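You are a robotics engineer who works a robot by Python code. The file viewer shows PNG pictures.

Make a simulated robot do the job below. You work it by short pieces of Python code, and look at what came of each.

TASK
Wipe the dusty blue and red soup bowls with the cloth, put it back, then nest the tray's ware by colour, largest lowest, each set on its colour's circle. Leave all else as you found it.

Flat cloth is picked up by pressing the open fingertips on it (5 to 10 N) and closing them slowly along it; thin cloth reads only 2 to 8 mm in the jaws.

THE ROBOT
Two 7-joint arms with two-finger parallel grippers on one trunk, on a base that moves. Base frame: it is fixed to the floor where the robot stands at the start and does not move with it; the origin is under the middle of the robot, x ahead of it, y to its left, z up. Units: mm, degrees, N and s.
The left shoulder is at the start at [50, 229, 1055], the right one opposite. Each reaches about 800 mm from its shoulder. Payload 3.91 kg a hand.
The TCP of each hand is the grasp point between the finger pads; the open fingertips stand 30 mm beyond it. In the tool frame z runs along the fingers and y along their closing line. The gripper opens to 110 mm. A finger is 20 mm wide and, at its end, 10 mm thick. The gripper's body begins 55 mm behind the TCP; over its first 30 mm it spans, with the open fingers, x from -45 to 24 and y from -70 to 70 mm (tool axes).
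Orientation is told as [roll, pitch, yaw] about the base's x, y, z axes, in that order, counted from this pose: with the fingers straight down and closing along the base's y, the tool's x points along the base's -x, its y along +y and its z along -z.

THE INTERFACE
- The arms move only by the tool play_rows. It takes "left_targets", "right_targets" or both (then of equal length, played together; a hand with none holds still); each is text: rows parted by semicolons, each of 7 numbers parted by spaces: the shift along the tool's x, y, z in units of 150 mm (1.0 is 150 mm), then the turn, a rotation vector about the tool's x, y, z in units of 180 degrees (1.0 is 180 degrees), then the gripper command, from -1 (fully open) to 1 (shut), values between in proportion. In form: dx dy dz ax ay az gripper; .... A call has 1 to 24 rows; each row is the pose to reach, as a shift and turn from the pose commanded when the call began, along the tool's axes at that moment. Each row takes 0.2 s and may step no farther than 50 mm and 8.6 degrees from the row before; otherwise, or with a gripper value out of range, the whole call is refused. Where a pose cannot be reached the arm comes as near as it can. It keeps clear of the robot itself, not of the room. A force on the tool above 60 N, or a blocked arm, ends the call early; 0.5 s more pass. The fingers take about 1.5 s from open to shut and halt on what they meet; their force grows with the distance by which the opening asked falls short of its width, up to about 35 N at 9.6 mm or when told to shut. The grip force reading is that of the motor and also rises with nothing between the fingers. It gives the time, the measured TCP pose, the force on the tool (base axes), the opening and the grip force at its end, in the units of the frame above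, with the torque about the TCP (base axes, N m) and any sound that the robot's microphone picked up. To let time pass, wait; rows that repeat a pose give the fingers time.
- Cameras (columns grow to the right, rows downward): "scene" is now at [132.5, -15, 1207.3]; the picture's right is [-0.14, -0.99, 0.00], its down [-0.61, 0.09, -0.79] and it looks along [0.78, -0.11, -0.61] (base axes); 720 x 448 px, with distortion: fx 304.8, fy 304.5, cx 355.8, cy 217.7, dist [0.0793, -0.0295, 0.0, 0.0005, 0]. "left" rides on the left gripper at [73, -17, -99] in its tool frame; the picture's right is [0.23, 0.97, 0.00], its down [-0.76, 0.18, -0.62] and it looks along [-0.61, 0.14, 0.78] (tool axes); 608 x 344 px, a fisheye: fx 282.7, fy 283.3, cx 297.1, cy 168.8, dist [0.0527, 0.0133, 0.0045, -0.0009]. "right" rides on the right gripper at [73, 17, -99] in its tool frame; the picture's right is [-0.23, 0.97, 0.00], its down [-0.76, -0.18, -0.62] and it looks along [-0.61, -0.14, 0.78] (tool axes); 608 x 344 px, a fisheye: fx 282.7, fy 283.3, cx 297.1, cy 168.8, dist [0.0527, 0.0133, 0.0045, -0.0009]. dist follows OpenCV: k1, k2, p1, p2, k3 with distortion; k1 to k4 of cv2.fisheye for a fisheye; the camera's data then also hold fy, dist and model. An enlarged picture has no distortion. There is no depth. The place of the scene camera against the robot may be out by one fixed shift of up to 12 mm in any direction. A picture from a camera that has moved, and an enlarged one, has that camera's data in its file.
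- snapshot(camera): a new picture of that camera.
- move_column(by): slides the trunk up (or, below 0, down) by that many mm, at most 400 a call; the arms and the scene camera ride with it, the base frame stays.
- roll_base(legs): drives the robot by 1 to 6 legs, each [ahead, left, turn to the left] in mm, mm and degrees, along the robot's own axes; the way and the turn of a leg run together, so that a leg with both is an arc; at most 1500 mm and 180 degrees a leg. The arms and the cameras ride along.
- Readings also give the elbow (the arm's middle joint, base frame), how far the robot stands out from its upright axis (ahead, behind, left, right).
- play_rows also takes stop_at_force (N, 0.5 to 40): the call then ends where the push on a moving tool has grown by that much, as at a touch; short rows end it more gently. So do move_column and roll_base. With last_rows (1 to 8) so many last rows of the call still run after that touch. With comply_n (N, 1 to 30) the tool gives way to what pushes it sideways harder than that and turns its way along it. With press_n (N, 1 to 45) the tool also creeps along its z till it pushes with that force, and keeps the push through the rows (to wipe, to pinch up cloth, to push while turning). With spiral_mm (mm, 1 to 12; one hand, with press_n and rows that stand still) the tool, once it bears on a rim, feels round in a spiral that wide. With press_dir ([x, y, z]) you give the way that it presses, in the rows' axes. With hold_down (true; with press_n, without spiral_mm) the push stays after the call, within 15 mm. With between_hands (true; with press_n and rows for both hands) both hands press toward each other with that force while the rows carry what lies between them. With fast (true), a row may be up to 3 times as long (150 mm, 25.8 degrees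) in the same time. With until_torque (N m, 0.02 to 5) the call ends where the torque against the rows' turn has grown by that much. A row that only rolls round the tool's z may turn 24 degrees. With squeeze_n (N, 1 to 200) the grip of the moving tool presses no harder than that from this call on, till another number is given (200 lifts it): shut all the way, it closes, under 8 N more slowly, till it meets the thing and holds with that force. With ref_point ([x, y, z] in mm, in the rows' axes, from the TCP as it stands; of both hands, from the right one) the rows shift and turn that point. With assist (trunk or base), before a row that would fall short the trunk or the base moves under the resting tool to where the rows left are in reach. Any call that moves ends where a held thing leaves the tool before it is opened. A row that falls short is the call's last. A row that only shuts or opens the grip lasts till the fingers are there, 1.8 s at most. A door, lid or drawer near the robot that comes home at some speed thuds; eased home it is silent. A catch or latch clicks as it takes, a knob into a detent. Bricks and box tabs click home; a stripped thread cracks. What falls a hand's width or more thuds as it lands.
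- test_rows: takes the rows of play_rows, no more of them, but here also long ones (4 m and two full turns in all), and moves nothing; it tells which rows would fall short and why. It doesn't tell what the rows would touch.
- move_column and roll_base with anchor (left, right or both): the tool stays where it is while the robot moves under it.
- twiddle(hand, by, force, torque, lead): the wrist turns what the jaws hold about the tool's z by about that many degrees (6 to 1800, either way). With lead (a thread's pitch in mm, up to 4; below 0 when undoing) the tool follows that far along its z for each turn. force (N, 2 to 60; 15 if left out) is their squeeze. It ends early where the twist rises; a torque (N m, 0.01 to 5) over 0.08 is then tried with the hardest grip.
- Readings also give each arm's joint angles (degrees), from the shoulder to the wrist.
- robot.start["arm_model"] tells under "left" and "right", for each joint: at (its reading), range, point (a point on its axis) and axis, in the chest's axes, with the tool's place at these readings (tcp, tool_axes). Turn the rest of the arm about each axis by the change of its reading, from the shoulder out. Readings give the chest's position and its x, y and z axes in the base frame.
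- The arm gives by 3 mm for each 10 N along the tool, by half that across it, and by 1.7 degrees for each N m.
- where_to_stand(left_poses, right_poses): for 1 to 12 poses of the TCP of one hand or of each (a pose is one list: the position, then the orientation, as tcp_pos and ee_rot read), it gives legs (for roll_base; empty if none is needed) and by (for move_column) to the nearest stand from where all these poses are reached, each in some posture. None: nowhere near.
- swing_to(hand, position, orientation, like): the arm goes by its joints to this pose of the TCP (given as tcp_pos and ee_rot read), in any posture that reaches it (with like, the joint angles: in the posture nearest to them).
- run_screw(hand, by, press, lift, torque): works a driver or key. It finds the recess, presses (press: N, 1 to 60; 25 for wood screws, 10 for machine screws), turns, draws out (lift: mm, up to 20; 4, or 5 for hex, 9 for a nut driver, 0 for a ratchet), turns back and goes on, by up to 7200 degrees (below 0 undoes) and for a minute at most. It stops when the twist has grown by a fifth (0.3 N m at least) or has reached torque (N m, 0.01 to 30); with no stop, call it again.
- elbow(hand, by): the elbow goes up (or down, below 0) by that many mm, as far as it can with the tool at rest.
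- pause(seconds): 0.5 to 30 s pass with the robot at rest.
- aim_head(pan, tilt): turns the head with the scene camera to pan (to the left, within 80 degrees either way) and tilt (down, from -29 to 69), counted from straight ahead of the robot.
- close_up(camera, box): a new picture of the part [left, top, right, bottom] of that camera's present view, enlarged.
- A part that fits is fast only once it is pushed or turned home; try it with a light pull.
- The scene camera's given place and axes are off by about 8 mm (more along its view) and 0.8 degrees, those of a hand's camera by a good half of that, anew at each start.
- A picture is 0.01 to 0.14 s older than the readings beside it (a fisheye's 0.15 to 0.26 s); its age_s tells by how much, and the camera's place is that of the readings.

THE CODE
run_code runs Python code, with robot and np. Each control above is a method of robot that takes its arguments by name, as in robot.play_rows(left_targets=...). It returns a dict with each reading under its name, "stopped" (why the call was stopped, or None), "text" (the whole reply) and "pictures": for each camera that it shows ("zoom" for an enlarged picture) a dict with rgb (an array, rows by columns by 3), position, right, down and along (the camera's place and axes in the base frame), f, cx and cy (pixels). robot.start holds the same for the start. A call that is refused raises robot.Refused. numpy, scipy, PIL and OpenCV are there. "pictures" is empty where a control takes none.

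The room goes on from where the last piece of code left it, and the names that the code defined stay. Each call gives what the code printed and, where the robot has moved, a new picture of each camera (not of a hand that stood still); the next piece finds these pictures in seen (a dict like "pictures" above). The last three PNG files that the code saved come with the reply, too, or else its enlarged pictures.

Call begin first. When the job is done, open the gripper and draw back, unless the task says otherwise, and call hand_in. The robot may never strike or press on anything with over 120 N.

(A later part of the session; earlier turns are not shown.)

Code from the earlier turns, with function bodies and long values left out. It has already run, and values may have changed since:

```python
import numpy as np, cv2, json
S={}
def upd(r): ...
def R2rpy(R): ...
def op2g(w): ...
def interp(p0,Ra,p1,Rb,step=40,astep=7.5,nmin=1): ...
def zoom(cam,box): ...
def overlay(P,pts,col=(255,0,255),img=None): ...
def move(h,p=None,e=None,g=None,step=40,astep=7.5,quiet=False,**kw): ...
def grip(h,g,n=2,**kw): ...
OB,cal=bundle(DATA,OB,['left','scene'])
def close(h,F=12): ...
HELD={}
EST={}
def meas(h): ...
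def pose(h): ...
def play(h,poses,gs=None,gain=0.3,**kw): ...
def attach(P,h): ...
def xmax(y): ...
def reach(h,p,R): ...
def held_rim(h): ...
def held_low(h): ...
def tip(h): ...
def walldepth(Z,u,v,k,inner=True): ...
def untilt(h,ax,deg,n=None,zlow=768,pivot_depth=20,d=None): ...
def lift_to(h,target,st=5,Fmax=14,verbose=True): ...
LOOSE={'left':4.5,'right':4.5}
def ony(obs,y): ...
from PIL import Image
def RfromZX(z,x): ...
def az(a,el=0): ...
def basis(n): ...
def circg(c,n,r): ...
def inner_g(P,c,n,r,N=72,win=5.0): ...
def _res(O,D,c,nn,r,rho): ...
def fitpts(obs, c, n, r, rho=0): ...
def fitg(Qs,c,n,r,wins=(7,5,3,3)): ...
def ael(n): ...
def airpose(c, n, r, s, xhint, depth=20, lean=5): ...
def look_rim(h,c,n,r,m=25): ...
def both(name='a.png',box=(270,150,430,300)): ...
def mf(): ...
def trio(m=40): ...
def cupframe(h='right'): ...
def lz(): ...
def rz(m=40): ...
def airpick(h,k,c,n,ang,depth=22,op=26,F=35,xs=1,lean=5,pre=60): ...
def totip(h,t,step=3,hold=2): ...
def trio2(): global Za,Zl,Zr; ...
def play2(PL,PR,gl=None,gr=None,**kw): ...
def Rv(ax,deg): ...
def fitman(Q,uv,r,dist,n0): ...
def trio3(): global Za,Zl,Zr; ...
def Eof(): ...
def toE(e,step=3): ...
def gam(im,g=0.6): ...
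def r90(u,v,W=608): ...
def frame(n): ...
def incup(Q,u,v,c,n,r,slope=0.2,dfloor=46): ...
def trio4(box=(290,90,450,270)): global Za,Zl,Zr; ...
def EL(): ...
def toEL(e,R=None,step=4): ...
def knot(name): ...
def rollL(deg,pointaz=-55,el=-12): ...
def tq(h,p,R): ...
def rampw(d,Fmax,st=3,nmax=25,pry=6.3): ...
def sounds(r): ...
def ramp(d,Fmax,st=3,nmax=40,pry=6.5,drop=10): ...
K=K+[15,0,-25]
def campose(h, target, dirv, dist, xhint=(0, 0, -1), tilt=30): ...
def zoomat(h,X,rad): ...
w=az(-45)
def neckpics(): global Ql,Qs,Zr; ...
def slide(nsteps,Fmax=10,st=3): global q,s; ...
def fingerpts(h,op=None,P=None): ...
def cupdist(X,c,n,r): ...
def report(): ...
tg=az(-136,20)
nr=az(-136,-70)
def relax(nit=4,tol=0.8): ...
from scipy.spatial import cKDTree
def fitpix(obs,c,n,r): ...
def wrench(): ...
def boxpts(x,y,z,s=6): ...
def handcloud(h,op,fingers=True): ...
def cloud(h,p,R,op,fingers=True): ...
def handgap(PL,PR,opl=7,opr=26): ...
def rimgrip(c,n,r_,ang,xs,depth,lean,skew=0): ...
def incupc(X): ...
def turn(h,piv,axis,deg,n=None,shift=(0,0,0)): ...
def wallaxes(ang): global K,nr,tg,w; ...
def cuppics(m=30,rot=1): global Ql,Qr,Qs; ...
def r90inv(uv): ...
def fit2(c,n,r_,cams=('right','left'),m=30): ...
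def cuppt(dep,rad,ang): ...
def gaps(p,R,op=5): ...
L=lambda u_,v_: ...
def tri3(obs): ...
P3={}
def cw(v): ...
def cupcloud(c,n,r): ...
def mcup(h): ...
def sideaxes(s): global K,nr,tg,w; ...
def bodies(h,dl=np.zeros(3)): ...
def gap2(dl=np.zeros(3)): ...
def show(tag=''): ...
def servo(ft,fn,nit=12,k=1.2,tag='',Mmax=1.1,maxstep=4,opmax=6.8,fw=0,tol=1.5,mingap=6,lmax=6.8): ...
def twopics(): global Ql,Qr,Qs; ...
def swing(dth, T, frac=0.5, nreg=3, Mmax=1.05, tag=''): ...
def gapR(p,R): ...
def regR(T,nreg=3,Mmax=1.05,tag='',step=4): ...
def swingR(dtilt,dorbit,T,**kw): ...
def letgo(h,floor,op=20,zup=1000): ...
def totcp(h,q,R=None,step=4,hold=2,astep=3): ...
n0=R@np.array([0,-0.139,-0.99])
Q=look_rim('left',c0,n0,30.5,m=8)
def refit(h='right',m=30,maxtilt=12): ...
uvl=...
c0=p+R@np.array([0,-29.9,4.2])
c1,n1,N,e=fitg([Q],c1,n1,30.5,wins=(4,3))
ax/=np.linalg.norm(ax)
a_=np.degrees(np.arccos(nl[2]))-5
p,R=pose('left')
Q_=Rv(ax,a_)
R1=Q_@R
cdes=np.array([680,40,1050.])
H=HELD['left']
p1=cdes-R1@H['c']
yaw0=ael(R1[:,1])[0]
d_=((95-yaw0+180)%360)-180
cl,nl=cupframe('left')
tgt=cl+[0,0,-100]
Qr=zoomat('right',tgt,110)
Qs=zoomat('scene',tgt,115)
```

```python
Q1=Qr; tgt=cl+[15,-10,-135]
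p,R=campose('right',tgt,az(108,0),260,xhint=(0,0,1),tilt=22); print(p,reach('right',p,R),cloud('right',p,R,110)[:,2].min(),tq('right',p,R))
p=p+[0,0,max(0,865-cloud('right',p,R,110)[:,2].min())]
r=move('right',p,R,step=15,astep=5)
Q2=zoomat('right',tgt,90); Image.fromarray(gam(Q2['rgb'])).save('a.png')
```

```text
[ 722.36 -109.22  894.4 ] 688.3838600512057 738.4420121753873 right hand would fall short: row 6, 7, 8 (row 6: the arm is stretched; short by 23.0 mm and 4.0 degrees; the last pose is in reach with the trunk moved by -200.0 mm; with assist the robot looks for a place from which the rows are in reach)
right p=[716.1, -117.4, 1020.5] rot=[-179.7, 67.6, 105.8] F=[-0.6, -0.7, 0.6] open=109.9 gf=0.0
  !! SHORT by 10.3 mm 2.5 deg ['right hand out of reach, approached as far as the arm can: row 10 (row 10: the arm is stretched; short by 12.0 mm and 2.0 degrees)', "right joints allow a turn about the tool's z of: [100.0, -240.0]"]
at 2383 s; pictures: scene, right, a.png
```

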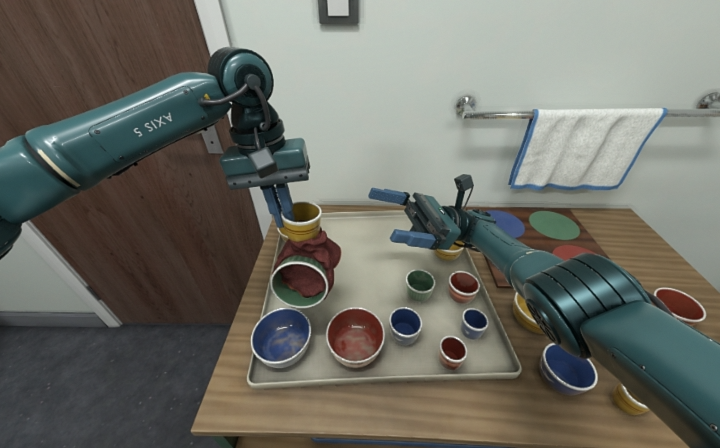

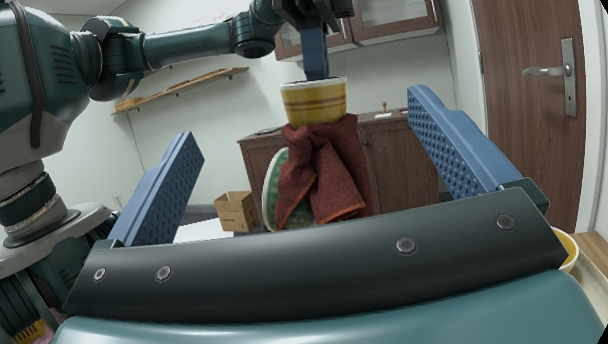

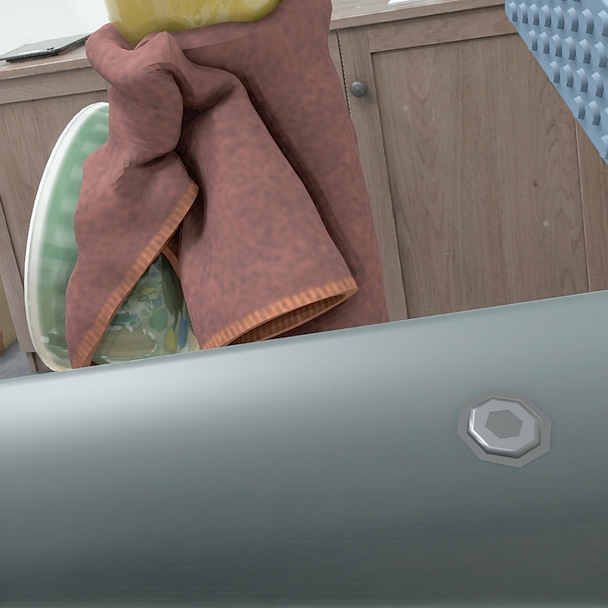

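```python
EST['right']=meas('right')
for nm,a,b in (('pleat',(452,345),(356,285)),('frontfold',(321,292),(197,185)),('FR',(338,438),(197,355)),('ridge top',(330,187),(238,80))):
    X,e=tri3([(Q1,a),(Q2,b)]); P3[nm]=X; print(nm,X,e)
print(cl,Q1['position'],Q2['position'])
```

```text
pleat [720.33  -4.68 944.67] [0.3, 0.3]
frontfold [680.36   0.97 972.92] [1.1, 1.1]
FR [674.45  -9.87 925.75] [1.3, 1.3]
ridge top [ 693.19   13.36 1001.75] [2.4, 2.4]
[ 680.   40. 1060.] [ 624.85 -345.12 1040.93] [ 761.15 -223.52 1045.87]
at 2383 s; pictures: none, as the robot has not moved
```

```python
hem=P3['pleat']-P3['FR']; hem/=np.linalg.norm(hem); mid=(P3['pleat']+P3['FR'])/2
zt=az(88,-8); yt=hem-zt*(hem@zt); yt/=np.linalg.norm(yt); xt=np.cross(yt,zt); xt*=np.sign(xt[2]); Rt=RfromZX(zt,xt)
T=mid+Rt[:,0]*13+zt*17; pt=T-30*zt; print(T,R2rpy(Rt),reach('right',pt,Rt),cloud('right',pt,Rt,66)[:,2].min(),tq('right',pt-50*zt,Rt))
r=move('right',pt-50*zt,Rt,g=op2g(68),step=12,astep=5); upd(robot.pause(seconds=0.5))
Q2=zoomat('right',mid+[0,0,15],70); fp=np.vstack([pt+np.array([(x,sg*34,z) for x in (-10,10) for z in np.arange(0,31,5)])@Rt.T for sg in (1,-1)])
Image.fromarray(gam(overlay(Q2,fp))).save('a.png')
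```

```text
[692.9   11.39 944.67] [ 70.44  65.43 -19.9 ] 536.0621898234461 904.8663948723068 every row is in reach
right p=[690.2, -69.7, 955.7] rot=[70.8, 65.3, -19.4] F=[0.5, -0.1, -0.8] open=68.2 gf=0.1
at 2386 s; pictures: scene, right, a.png
```

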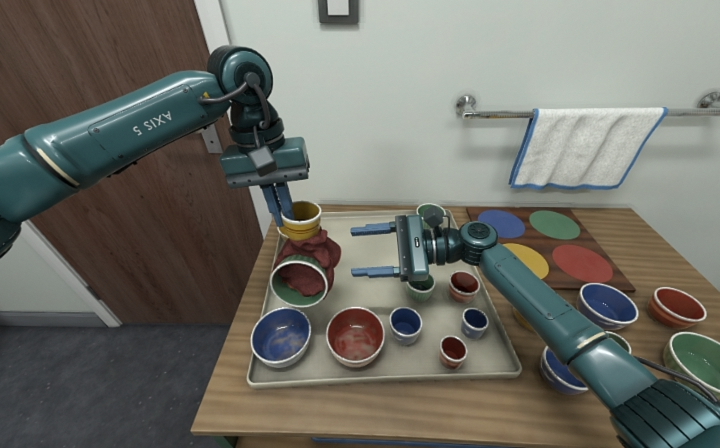

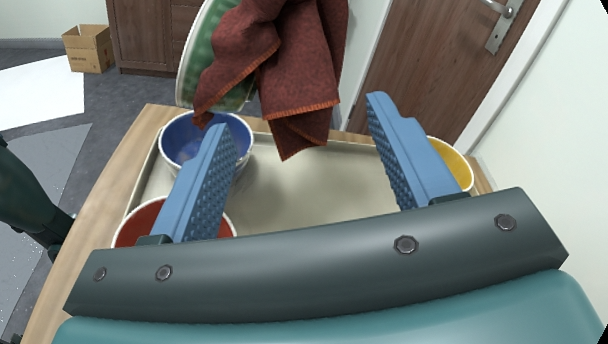

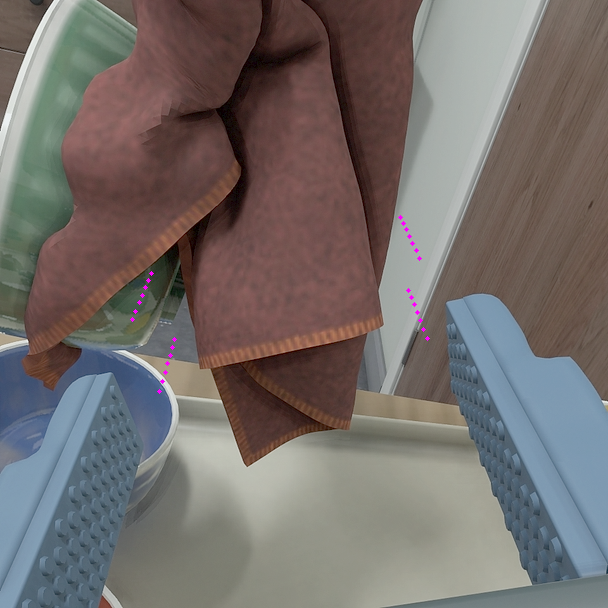

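```python
grip('right',op2g(62),n=2); totcp('right',pt+Rt[:,0]*2,Rt,step=5); print(mf())
close('right',35); print(mf())
Q2=zoomat('right',mid+[0,0,15],70); Image.fromarray(gam(Q2['rgb'])).save('a.png')
```

```text
(array([-0.3 ,  0.4 , -2.09]), array([-0.16,  0.  , -0.32]))
right p=[692.1, -20.2, 951.5] rot=[70.8, 65.5, -20.0] F=[0.2, 0.8, -0.1] open=6.4 gf=22.2
(array([-0.24,  0.12, -2.35]), array([ 0.03,  0.18, -0.08]))
at 2393 s; pictures: scene, right, a.png
```

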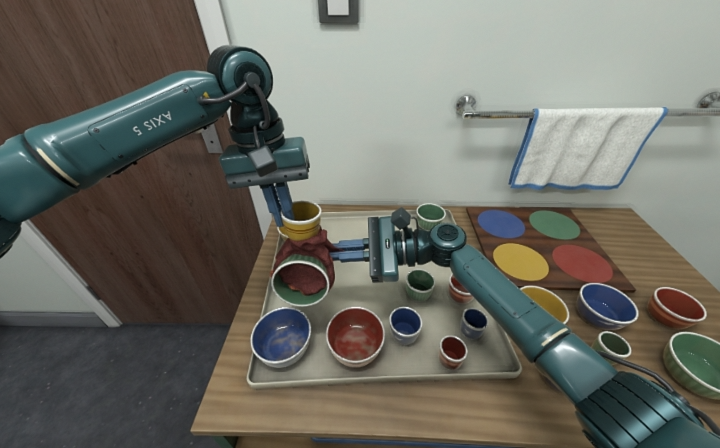

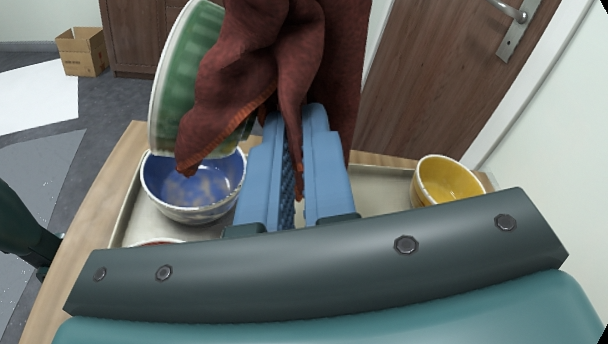

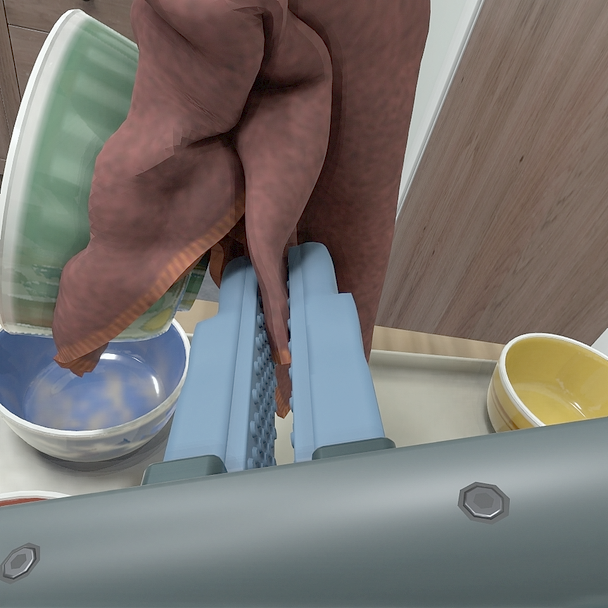

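```python
LOOSE['left']=LOOSE['right']=60
CUP,PUL='left','right'; SAZ=-85; GP=np.array([0,0,15.])
def sideaxes(s):
    global tg,nr,w,K
    c,n=cupframe(CUP); s=np.array(s,float); s-=n*(s@n); s/=np.linalg.norm(s)
    tg=n+0.19*s; tg/=np.linalg.norm(tg); nr=s-0.19*n; nr/=np.linalg.norm(nr); w=np.cross(tg,nr); K=c-48*n+(OB[HELD[CUP]['k']][3]-7)*s
def gpt(m=False):
    p,R=meas(PUL) if m else pose(PUL)
    if HELD[PUL]: return p+R@(HELD[PUL]['c']-52*HELD[PUL]['n'])
    return p+R@GP
def show(tag=''):
    a,b=mf(); f=a if CUP=='left' else b; p,R=meas(CUP); M=np.array(S[CUP+'_torque'])+np.cross(-0.0125*R[:,2],f); f=f+[0,0,0.7]; v=gpt(True)-K
    print(tag,'ft %.1f fn %.1f fw %.1f'%(f@tg,f@nr,f@w),'M',(R.T@M).round(2),'op cup %.1f pul %.1f gf %.0f'%(S[CUP+'_opening'],S[PUL+'_opening'],S[PUL+'_grasp_force']),'gap %.0f'%gap2(),'G-K t %.0f n %.0f w %.0f L %.0f'%(v@tg,v@nr,v@w,np.linalg.norm(v))); return f,M
def gapP(p,R):
    X=cloud(PUL,p,R,6)
    if HELD[PUL]: H=HELD[PUL]; X=np.vstack([X,cupcloud(p+R@H['c'],R@H['n'],OB[H['k']][3])])
    return float(cKDTree(bodies(CUP)).query(X)[0].min())
def togp(G,R=None,step=4):
    p,R_=pose(PUL); R=R_ if R is None else R; loc=R_.T@(gpt()-p); ps=interp(gpt(),R_,np.array(G,float),R,step=step,astep=3); ps=[(a-b@loc,b) for a,b in ps]; g=min(gapP(*q) for q in ps[::4]+[ps[-1]])
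    if g<8: print('too near',g); return False
    ps+=[ps[-1]]*2
    while ps:
        r=play(PUL,ps[:24],gain=0); ps=ps[24:]
        if r['stopped'] or 'out of reach' in r['text']: print('SHORT/STOP',r['stopped'],[l for l in r['text'].split('\n') if 'out of reach' in l]); EST[PUL]=meas(PUL); return False
    return True
def reg(T,nreg=3,Mmax=1.1,tag='',step=4,opmax=6.8,pmin=1.5):
    for i in range(nreg):
        f,M=show(tag); F=np.linalg.norm(f)
        if np.linalg.norm(M)>Mmax or S[CUP+'_opening']>opmax or S[PUL+'_opening']<pmin: print('limit'); return False
        if abs(F-T)<1.5: break
        d=(gpt()-K)/np.linalg.norm(gpt()-K) if F<6 else f/F
        if not togp(gpt()+d*np.clip((T-F)*1.2,-step,step),step=step+1): return False
    return True
def swingP(dth,T,frac=0,**kw):
    ax=np.cross(nr,tg); ok=togp(K+Rv(ax,dth)@(gpt()-K),Rv(ax,dth*frac)@pose(PUL)[1],step=3)
    return ok and reg(T,**kw)
sideaxes(az(SAZ)); show()
togp(K+np.array([5,-52,-38]),RfromZX(az(75,-8),[0,0,1])); show()
togp(K+np.array([5,-66,-5]),RfromZX(az(45,-8),[0,0,1])); show()
def pics(rad=100,rotc=2,rotp=0):
    global Qs,Qc,Qp
    c,n=cupframe(CUP); Qs=zoomat('scene',(c-40*n+gpt())/2-[0,0,15],rad); Image.fromarray(gam(Qs['rgb'])).save('a.png')
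    Qc=look_rim(CUP,c-10*n,n,OB[HELD[CUP]['k']][3],m=40); Image.fromarray(gam(np.ascontiguousarray(np.rot90(Qc['rgb'],rotc)))).save('b.png')
    Qp=attach(zoom(PUL,[100,0,400,240]),PUL); Image.fromarray(gam(np.ascontiguousarray(np.rot90(Qp['rgb'],rotp)))).save('c.png')
pics()
```

```text
ft -1.8 fn 0.2 fw 0.4 M [-0.02 -0.04  0.04] op cup 4.7 pul 6.4 gf 22 gap 51 G-K t -53 n 39 w 17 L 68
 ft -1.4 fn 0.7 fw 0.5 M [-0.03 -0.05 -0.03] op cup 4.7 pul 6.0 gf 21 gap 46 G-K t -26 n 59 w 2 L 64
 ft -0.6 fn 1.0 fw 0.4 M [-0.01 -0.01 -0.04] op cup 4.7 pul 5.4 gf 35 gap 44 G-K t 10 n 65 w 1 L 65
at 2402 s; pictures: scene, right, a.png, b.png, c.png
```

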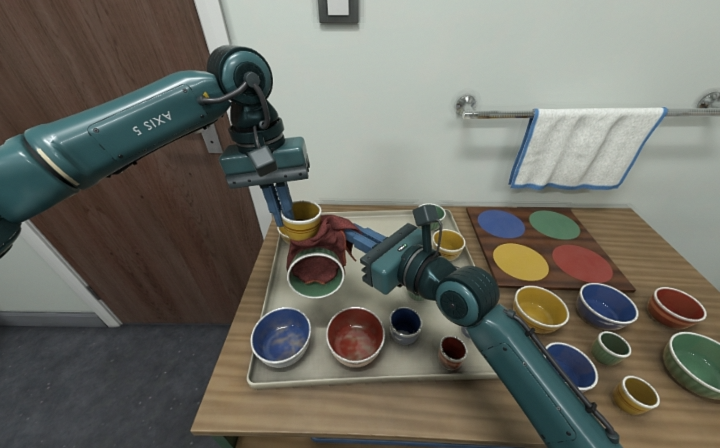

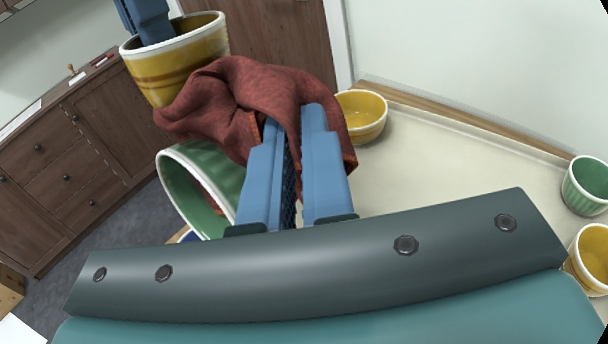

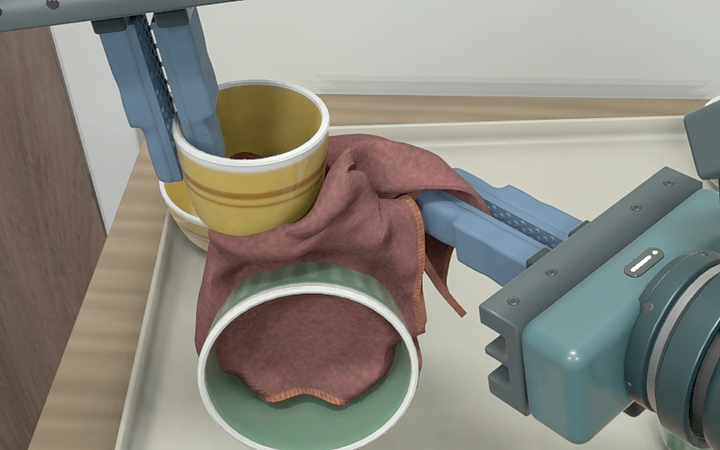

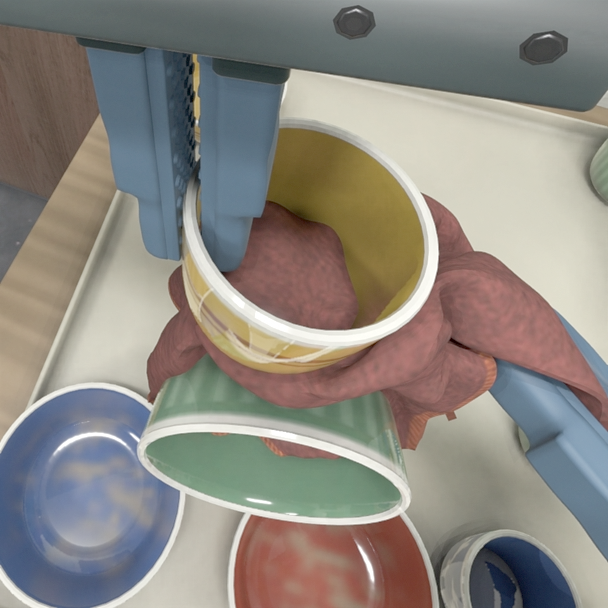

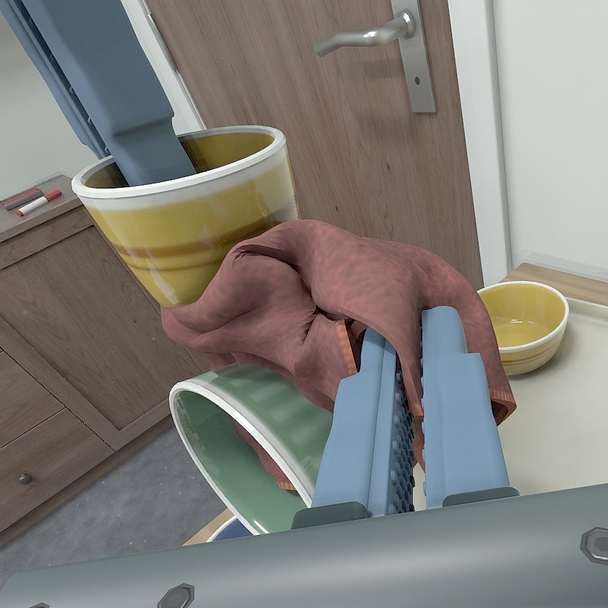

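```python
togp(K+np.array([5,-68,-30])); ok=reg(9,nreg=9,tag='a',step=5) and reg(17,nreg=7,tag='b'); pics()
```

```text
a ft -1.5 fn 1.4 fw 0.6 M [-0.06 -0.05 -0.04] op cup 4.7 pul 5.4 gf 35 gap 53 G-K t -13 n 72 w 3 L 73
a ft -1.5 fn 2.1 fw 0.8 M [-0.03 -0.08 -0.06] op cup 4.7 pul 5.4 gf 34 gap 59 G-K t -15 n 78 w 2 L 80
a ft -1.5 fn 2.8 fw 1.2 M [ 0.   -0.1  -0.11] op cup 4.7 pul 5.4 gf 36 gap 61 G-K t -16 n 82 w 2 L 84
a ft -2.1 fn 4.0 fw 1.7 M [ 0.01 -0.11 -0.14] op cup 4.7 pul 5.5 gf 35 gap 66 G-K t -16 n 88 w 0 L 89
a ft -2.3 fn 5.3 fw 2.2 M [ 0.01 -0.13 -0.12] op cup 4.7 pul 5.5 gf 36 gap 68 G-K t -15 n 90 w 1 L 91
a ft -2.7 fn 6.6 fw 2.7 M [ 0.05 -0.2  -0.19] op cup 4.7 pul 5.5 gf 35 gap 70 G-K t -16 n 93 w 2 L 94
b ft -2.4 fn 6.4 fw 2.6 M [ 0.06 -0.2  -0.17] op cup 4.7 pul 5.5 gf 35 gap 70 G-K t -16 n 93 w 2 L 94
b ft -3.2 fn 8.7 fw 3.5 M [ 0.05 -0.23 -0.23] op cup 4.7 pul 5.6 gf 35 gap 73 G-K t -19 n 95 w 4 L 97
b ft -3.6 fn 10.8 fw 4.3 M [ 0.08 -0.27 -0.29] op cup 4.7 pul 6.0 gf 36 gap 74 G-K t -19 n 97 w 4 L 99
b ft -4.1 fn 12.3 fw 5.0 M [ 0.06 -0.28 -0.37] op cup 4.7 pul 6.0 gf 35 gap 78 G-K t -21 n 100 w 5 L 103
b ft -4.1 fn 13.6 fw 5.4 M [ 0.1  -0.32 -0.35] op cup 4.7 pul 5.6 gf 35 gap 80 G-K t -22 n 103 w 6 L 105
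b ft -4.5 fn 15.0 fw 5.7 M [ 0.12 -0.33 -0.4 ] op cup 4.8 pul 5.6 gf 35 gap 79 G-K t -21 n 103 w 7 L 105
at 2423 s; pictures: scene, right, left, a.png, b.png, c.png
```

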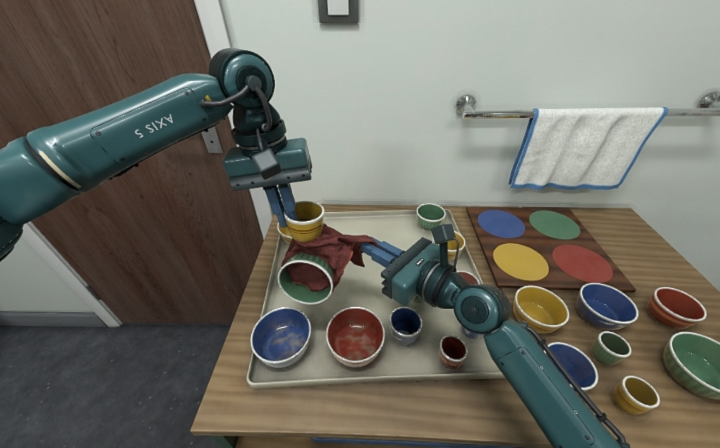

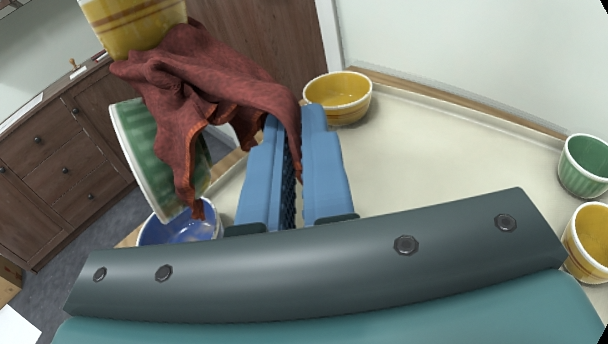

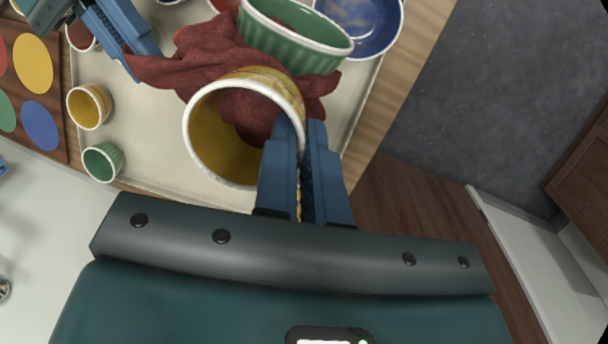

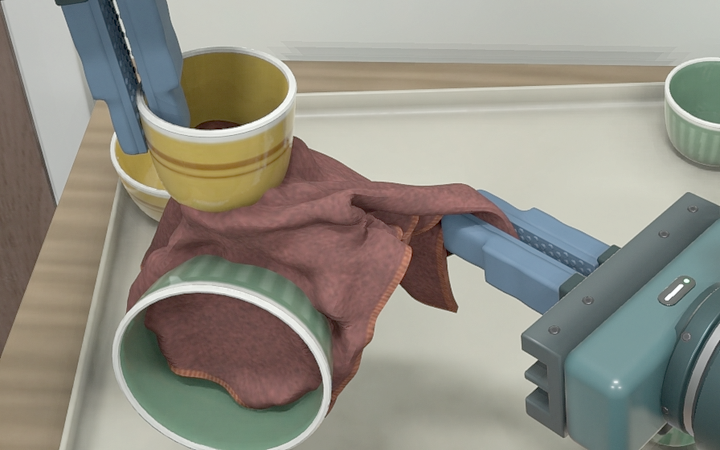

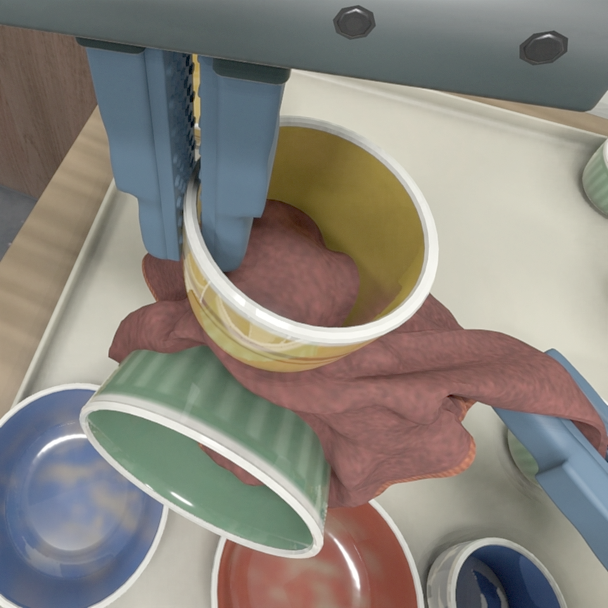

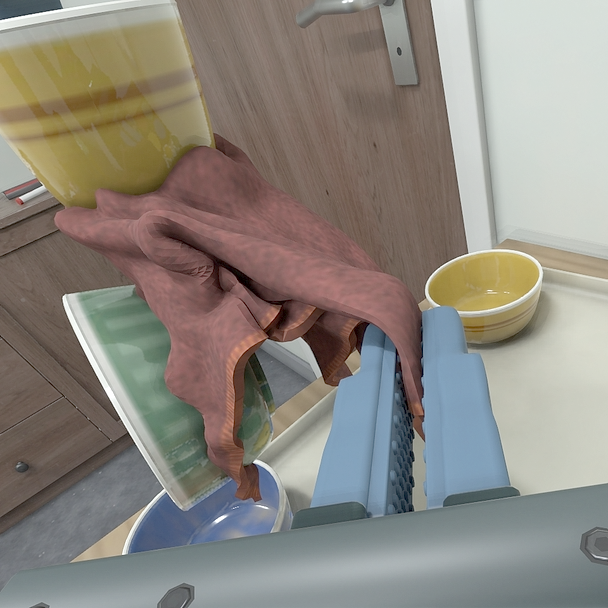

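```python
def orbitP(deg):
    c,n=cupframe(CUP); return togp(c+Rv(n,deg)@(gpt()-c),step=3)
orbitP(-10); show(); orbitP(-7); ok=reg(23,nreg=7,tag='b'); pics()
```

```text
ft -4.0 fn 11.9 fw 1.3 M [ 0.08 -0.14 -0.15] op cup 4.7 pul 5.4 gf 35 gap 82 G-K t -22 n 105 w -15 L 109
b ft -4.1 fn 10.0 fw -0.9 M [0.04 0.   0.  ] op cup 4.7 pul 5.4 gf 35 gap 85 G-K t -23 n 105 w -29 L 111
b ft -4.2 fn 12.1 fw -1.0 M [ 0.08 -0.05  0.01] op cup 4.7 pul 5.4 gf 35 gap 85 G-K t -24 n 107 w -29 L 113
b ft -5.1 fn 14.9 fw -1.2 M [0.11 0.02 0.02] op cup 4.7 pul 5.4 gf 35 gap 85 G-K t -24 n 108 w -30 L 114
b ft -6.3 fn 16.5 fw -1.6 M [0.07 0.02 0.03] op cup 4.7 pul 5.3 gf 35 gap 89 G-K t -24 n 112 w -30 L 118
b ft -7.3 fn 19.1 fw -1.9 M [0.1  0.01 0.  ] op cup 4.7 pul 5.3 gf 35 gap 90 G-K t -25 n 115 w -30 L 121
b ft -7.9 fn 21.6 fw -2.1 M [0.1  0.02 0.07] op cup 4.7 pul 5.3 gf 34 gap 91 G-K t -26 n 116 w -30 L 123
at 2438 s; pictures: scene, right, left, a.png, b.png, c.png
```

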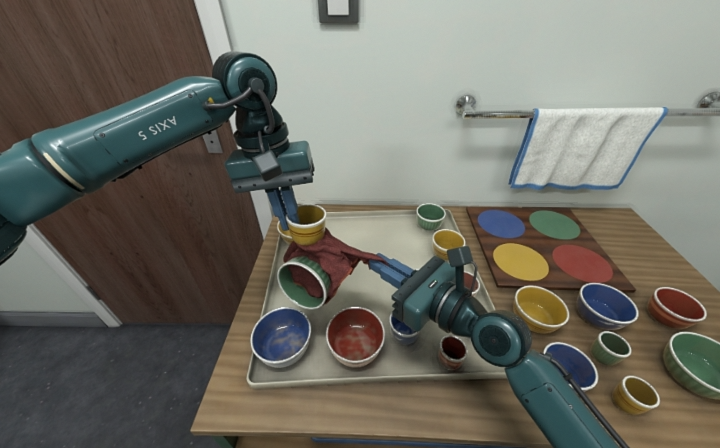

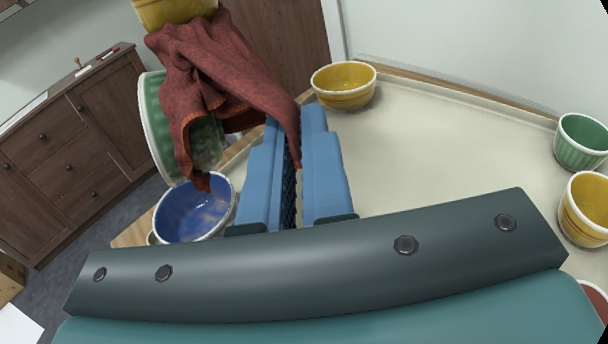

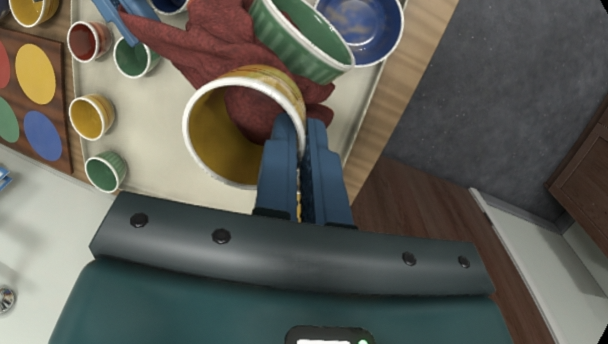

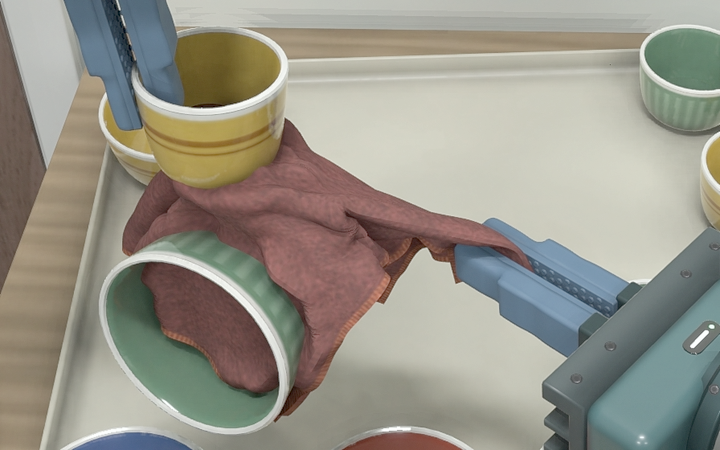

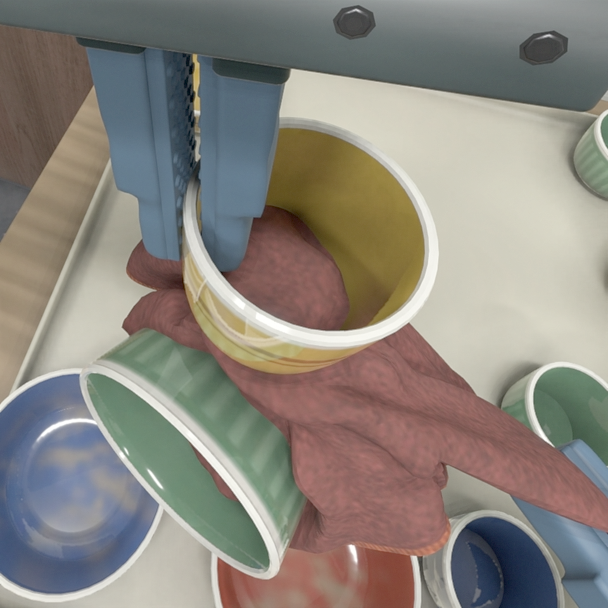

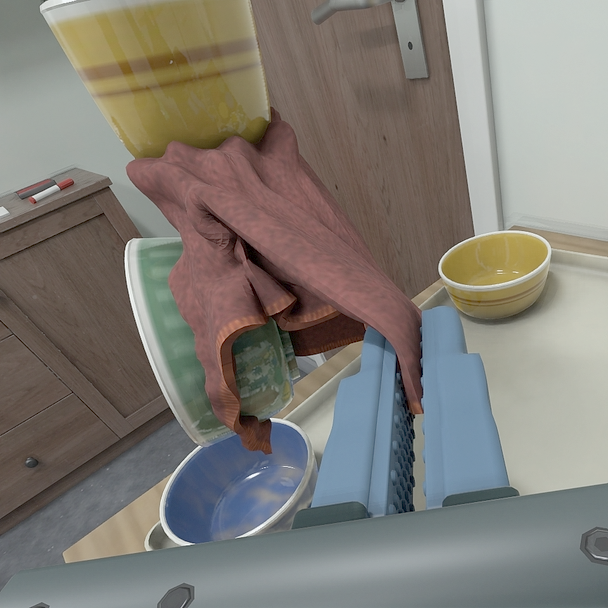

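```python
for i in range(5):
    if not swingP(8,18,tag=str(i),nreg=3): break
pics()
```

```text
0 ft -4.6 fn 22.1 fw -2.2 M [0.33 0.05 0.02] op cup 4.7 pul 5.3 gf 35 gap 90 G-K t -10 n 118 w -31 L 122
0 ft -3.9 fn 18.6 fw -1.8 M [0.27 0.05 0.01] op cup 4.7 pul 5.3 gf 35 gap 90 G-K t -9 n 117 w -30 L 122
1 ft -0.7 fn 18.4 fw -1.8 M [ 0.39  0.01 -0.01] op cup 4.7 pul 5.3 gf 35 gap 91 G-K t 6 n 118 w -29 L 121
2 ft 1.2 fn 16.9 fw -1.5 M [0.46 0.01 0.01] op cup 4.7 pul 5.3 gf 35 gap 89 G-K t 22 n 116 w -29 L 121
3 ft 3.4 fn 15.7 fw -1.5 M [ 0.59  0.04 -0.03] op cup 4.7 pul 5.3 gf 35 gap 88 G-K t 37 n 113 w -30 L 123
3 ft 3.6 fn 17.4 fw -1.8 M [ 0.6   0.06 -0.01] op cup 4.7 pul 5.3 gf 35 gap 89 G-K t 38 n 115 w -31 L 125
4 ft 5.0 fn 14.1 fw -1.5 M [ 0.56  0.03 -0.13] op cup 4.8 pul 5.3 gf 35 gap 84 G-K t 53 n 108 w -31 L 125
4 ft 6.0 fn 16.4 fw -1.4 M [ 0.64  0.06 -0.08] op cup 4.8 pul 5.3 gf 35 gap 88 G-K t 53 n 111 w -32 L 127
at 2458 s; pictures: scene, right, left, a.png, b.png, c.png
```

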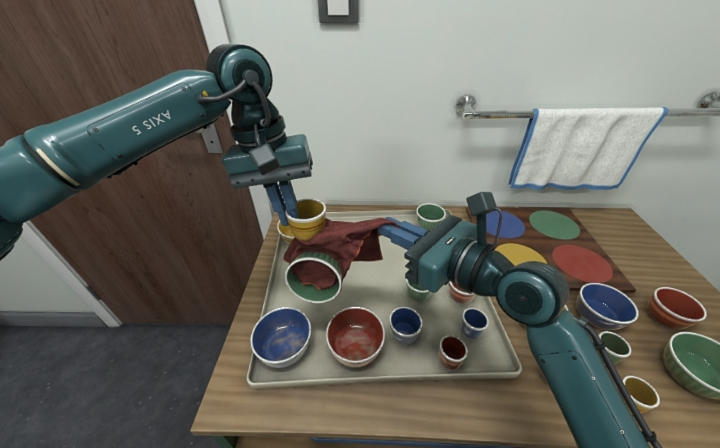

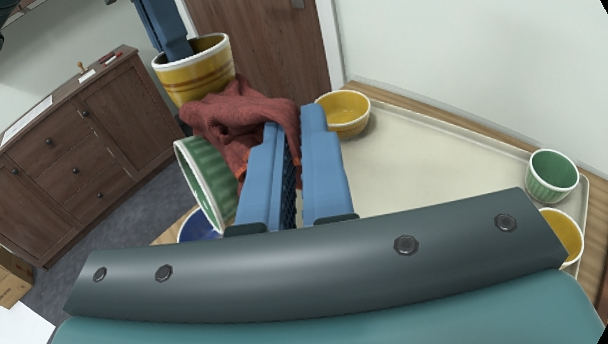

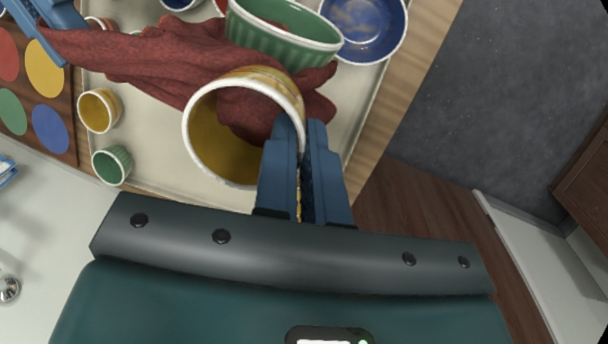

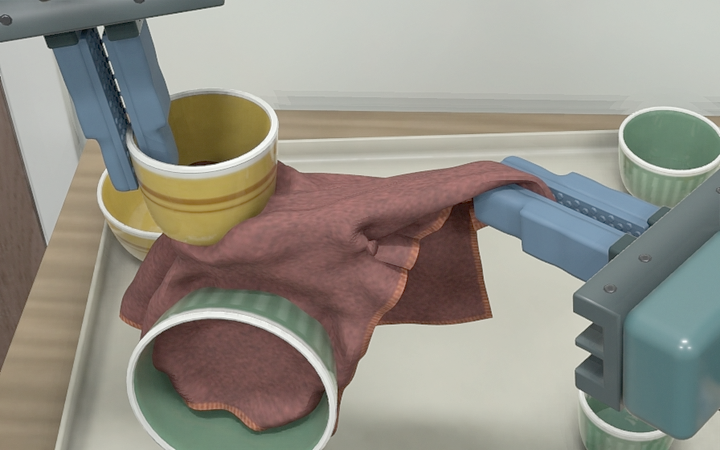

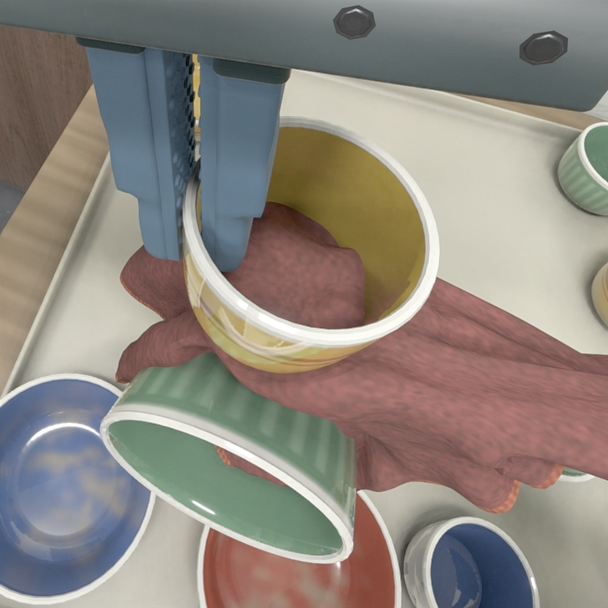

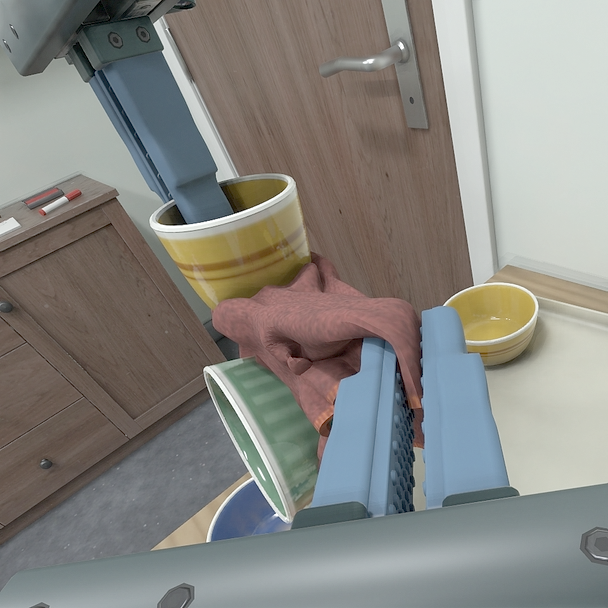

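```python
reg(4,nreg=5,step=7,tag='r'); 
c,n=cupframe('left'); Bc=c-52*n
togp(Bc+az(-100,-14)*108,step=5); show()
p,R=pose('left'); ax=np.cross(n,az(90)); ax/=np.linalg.norm(ax); Q_=Rv(ax,57); p2=Bc+Q_@(p-Bc); R2=Q_@R; print(ael(Q_@n),tq('left',p2,R2),cloud('left',p2,R2,5)[:,2].min())
turn('left',Bc,ax,57); print(S['left_joint angles'],pose('left')[0],meas('left')[0]); 
sideaxes(-pose('left')[1][:,1]); show(); pics(rotc=0)
```

```text
r ft 5.8 fn 16.1 fw -1.6 M [ 0.68  0.06 -0.06] op cup 4.8 pul 5.3 gf 35 gap 88 G-K t 53 n 111 w -32 L 127
r ft 4.1 fn 11.8 fw -0.9 M [ 0.44 -0.01 -0.05] op cup 4.8 pul 5.2 gf 35 gap 82 G-K t 51 n 106 w -31 L 122
r ft 2.6 fn 7.7 fw -0.4 M [ 0.29 -0.01 -0.08] op cup 4.7 pul 5.2 gf 34 gap 82 G-K t 52 n 102 w -30 L 118
r ft 1.4 fn 5.4 fw -0.3 M [ 0.16  0.02 -0.04] op cup 4.7 pul 5.2 gf 35 gap 78 G-K t 50 n 99 w -29 L 114
r ft 0.5 fn 4.4 fw -0.0 M [ 0.15 -0.04 -0.02] op cup 4.7 pul 5.1 gf 35 gap 77 G-K t 50 n 97 w -28 L 113
 ft -1.7 fn 0.5 fw 0.1 M [-0.04 -0.03 -0.  ] op cup 4.7 pul 5.1 gf 35 gap 66 G-K t -14 n 83 w -25 L 88
[86.9 35.3] every row is in reach 976.7310855276279
[48.7, 44.1, -46.4, 81.7, -61.3, 73.3, -153.7] [ 674.22  103.64 1016.86] [ 674.8  103.6 1015.7]
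 ft -7.1 fn -0.0 fw 0.6 M [-0.43 -0.06  0.02] op cup 4.4 pul 5.1 gf 35 gap 77 G-K t -98 n 30 w -19 L 104
at 2477 s; pictures: scene, right, left, a.png, b.png, c.png
```

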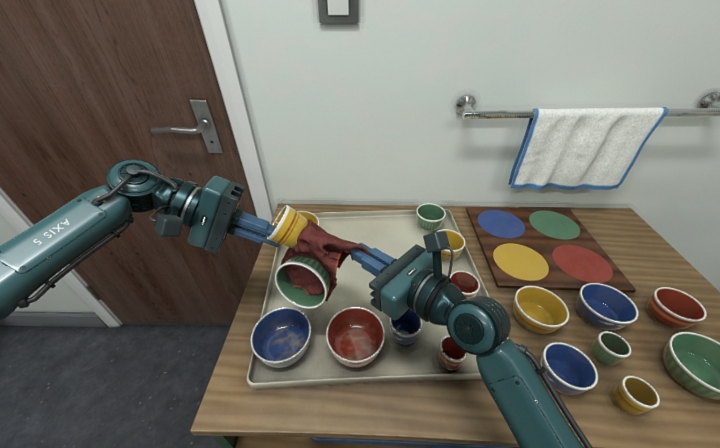

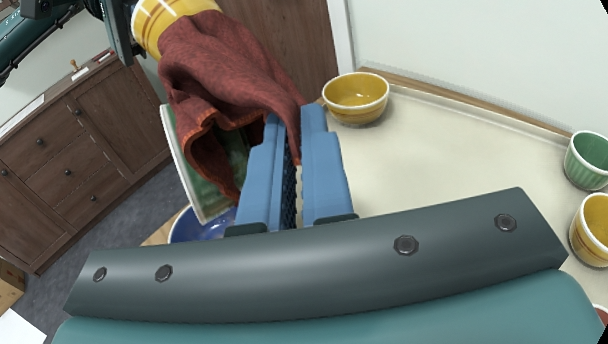

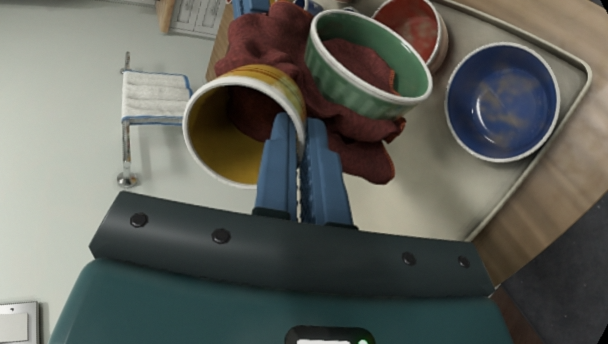

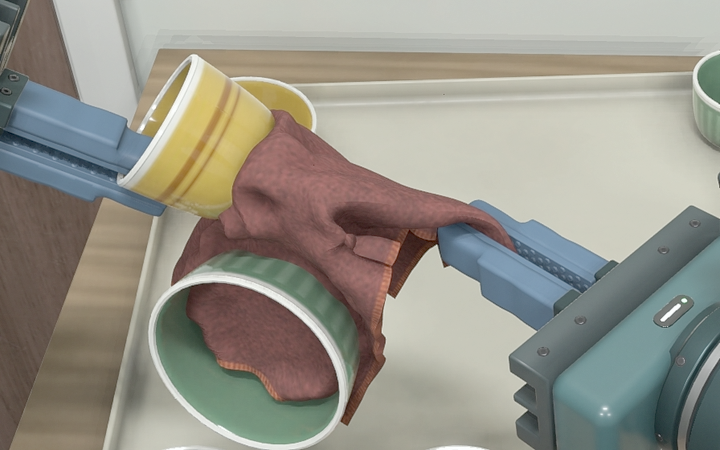

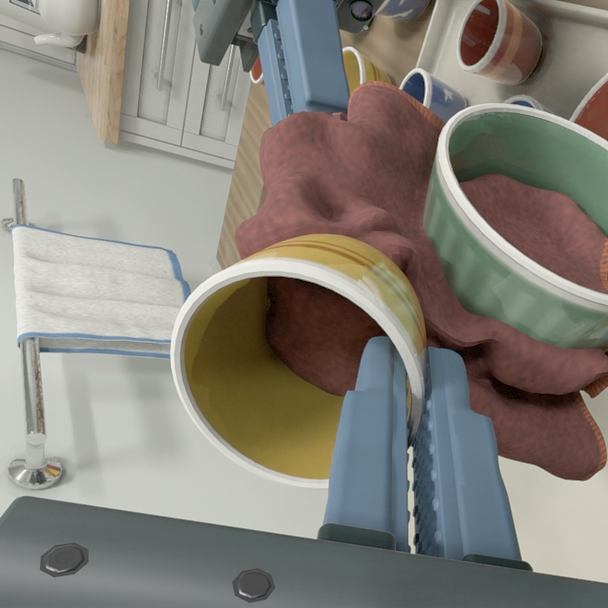

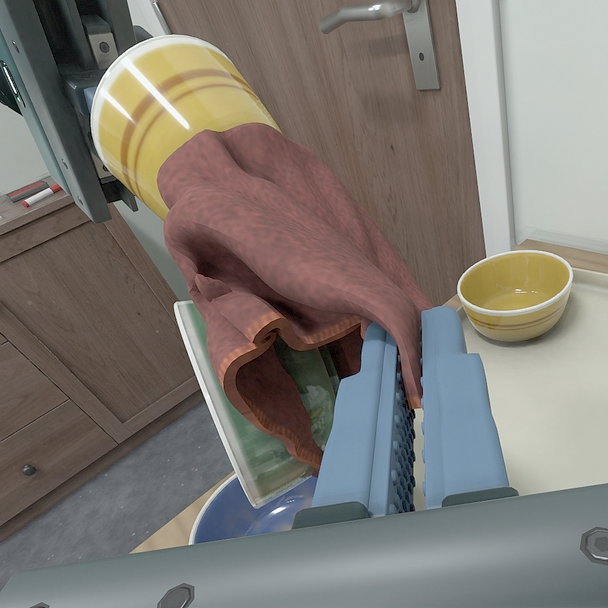

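```python
togp(gpt()+az(80,0)*30+[0,0,-25],step=5); grip('right',op2g(30),n=3); p,R=pose('right'); totcp('right',p-R[:,2]*60+[0,-40,0],R,step=8)
LOOSE['left']=7; LOOSE['right']=4.5
move('right',[650,-210,1010],RfromZX(az(80,8),[0,0,1]),g=-1,step=15,quiet=True)
H=HELD['left']; cdes=np.array([700,60,1060.])
for ro in (225,180,135,95):
    Rn=rollL(ro,-85,-25); totcp('left',cdes-Rn@H['c'],Rn,step=3,astep=3)
print(S['left_joint angles']); upd(robot.pause(seconds=4))
cl,nl=cupframe('left'); tgt=cl-50*nl+[0,0,-55]
Q1=zoomat('right',tgt,105); Image.fromarray(gam(Q1['rgb'])).save('a.png')
Qs=zoomat('scene',tgt,105); Image.fromarray(gam(Qs['rgb'])).save('b.png')
```

```text
[71.1, 47.0, -71.2, 86.0, -47.1, 55.3, 19.2]
at 2504 s; pictures: scene, right, left, a.png, b.png
```

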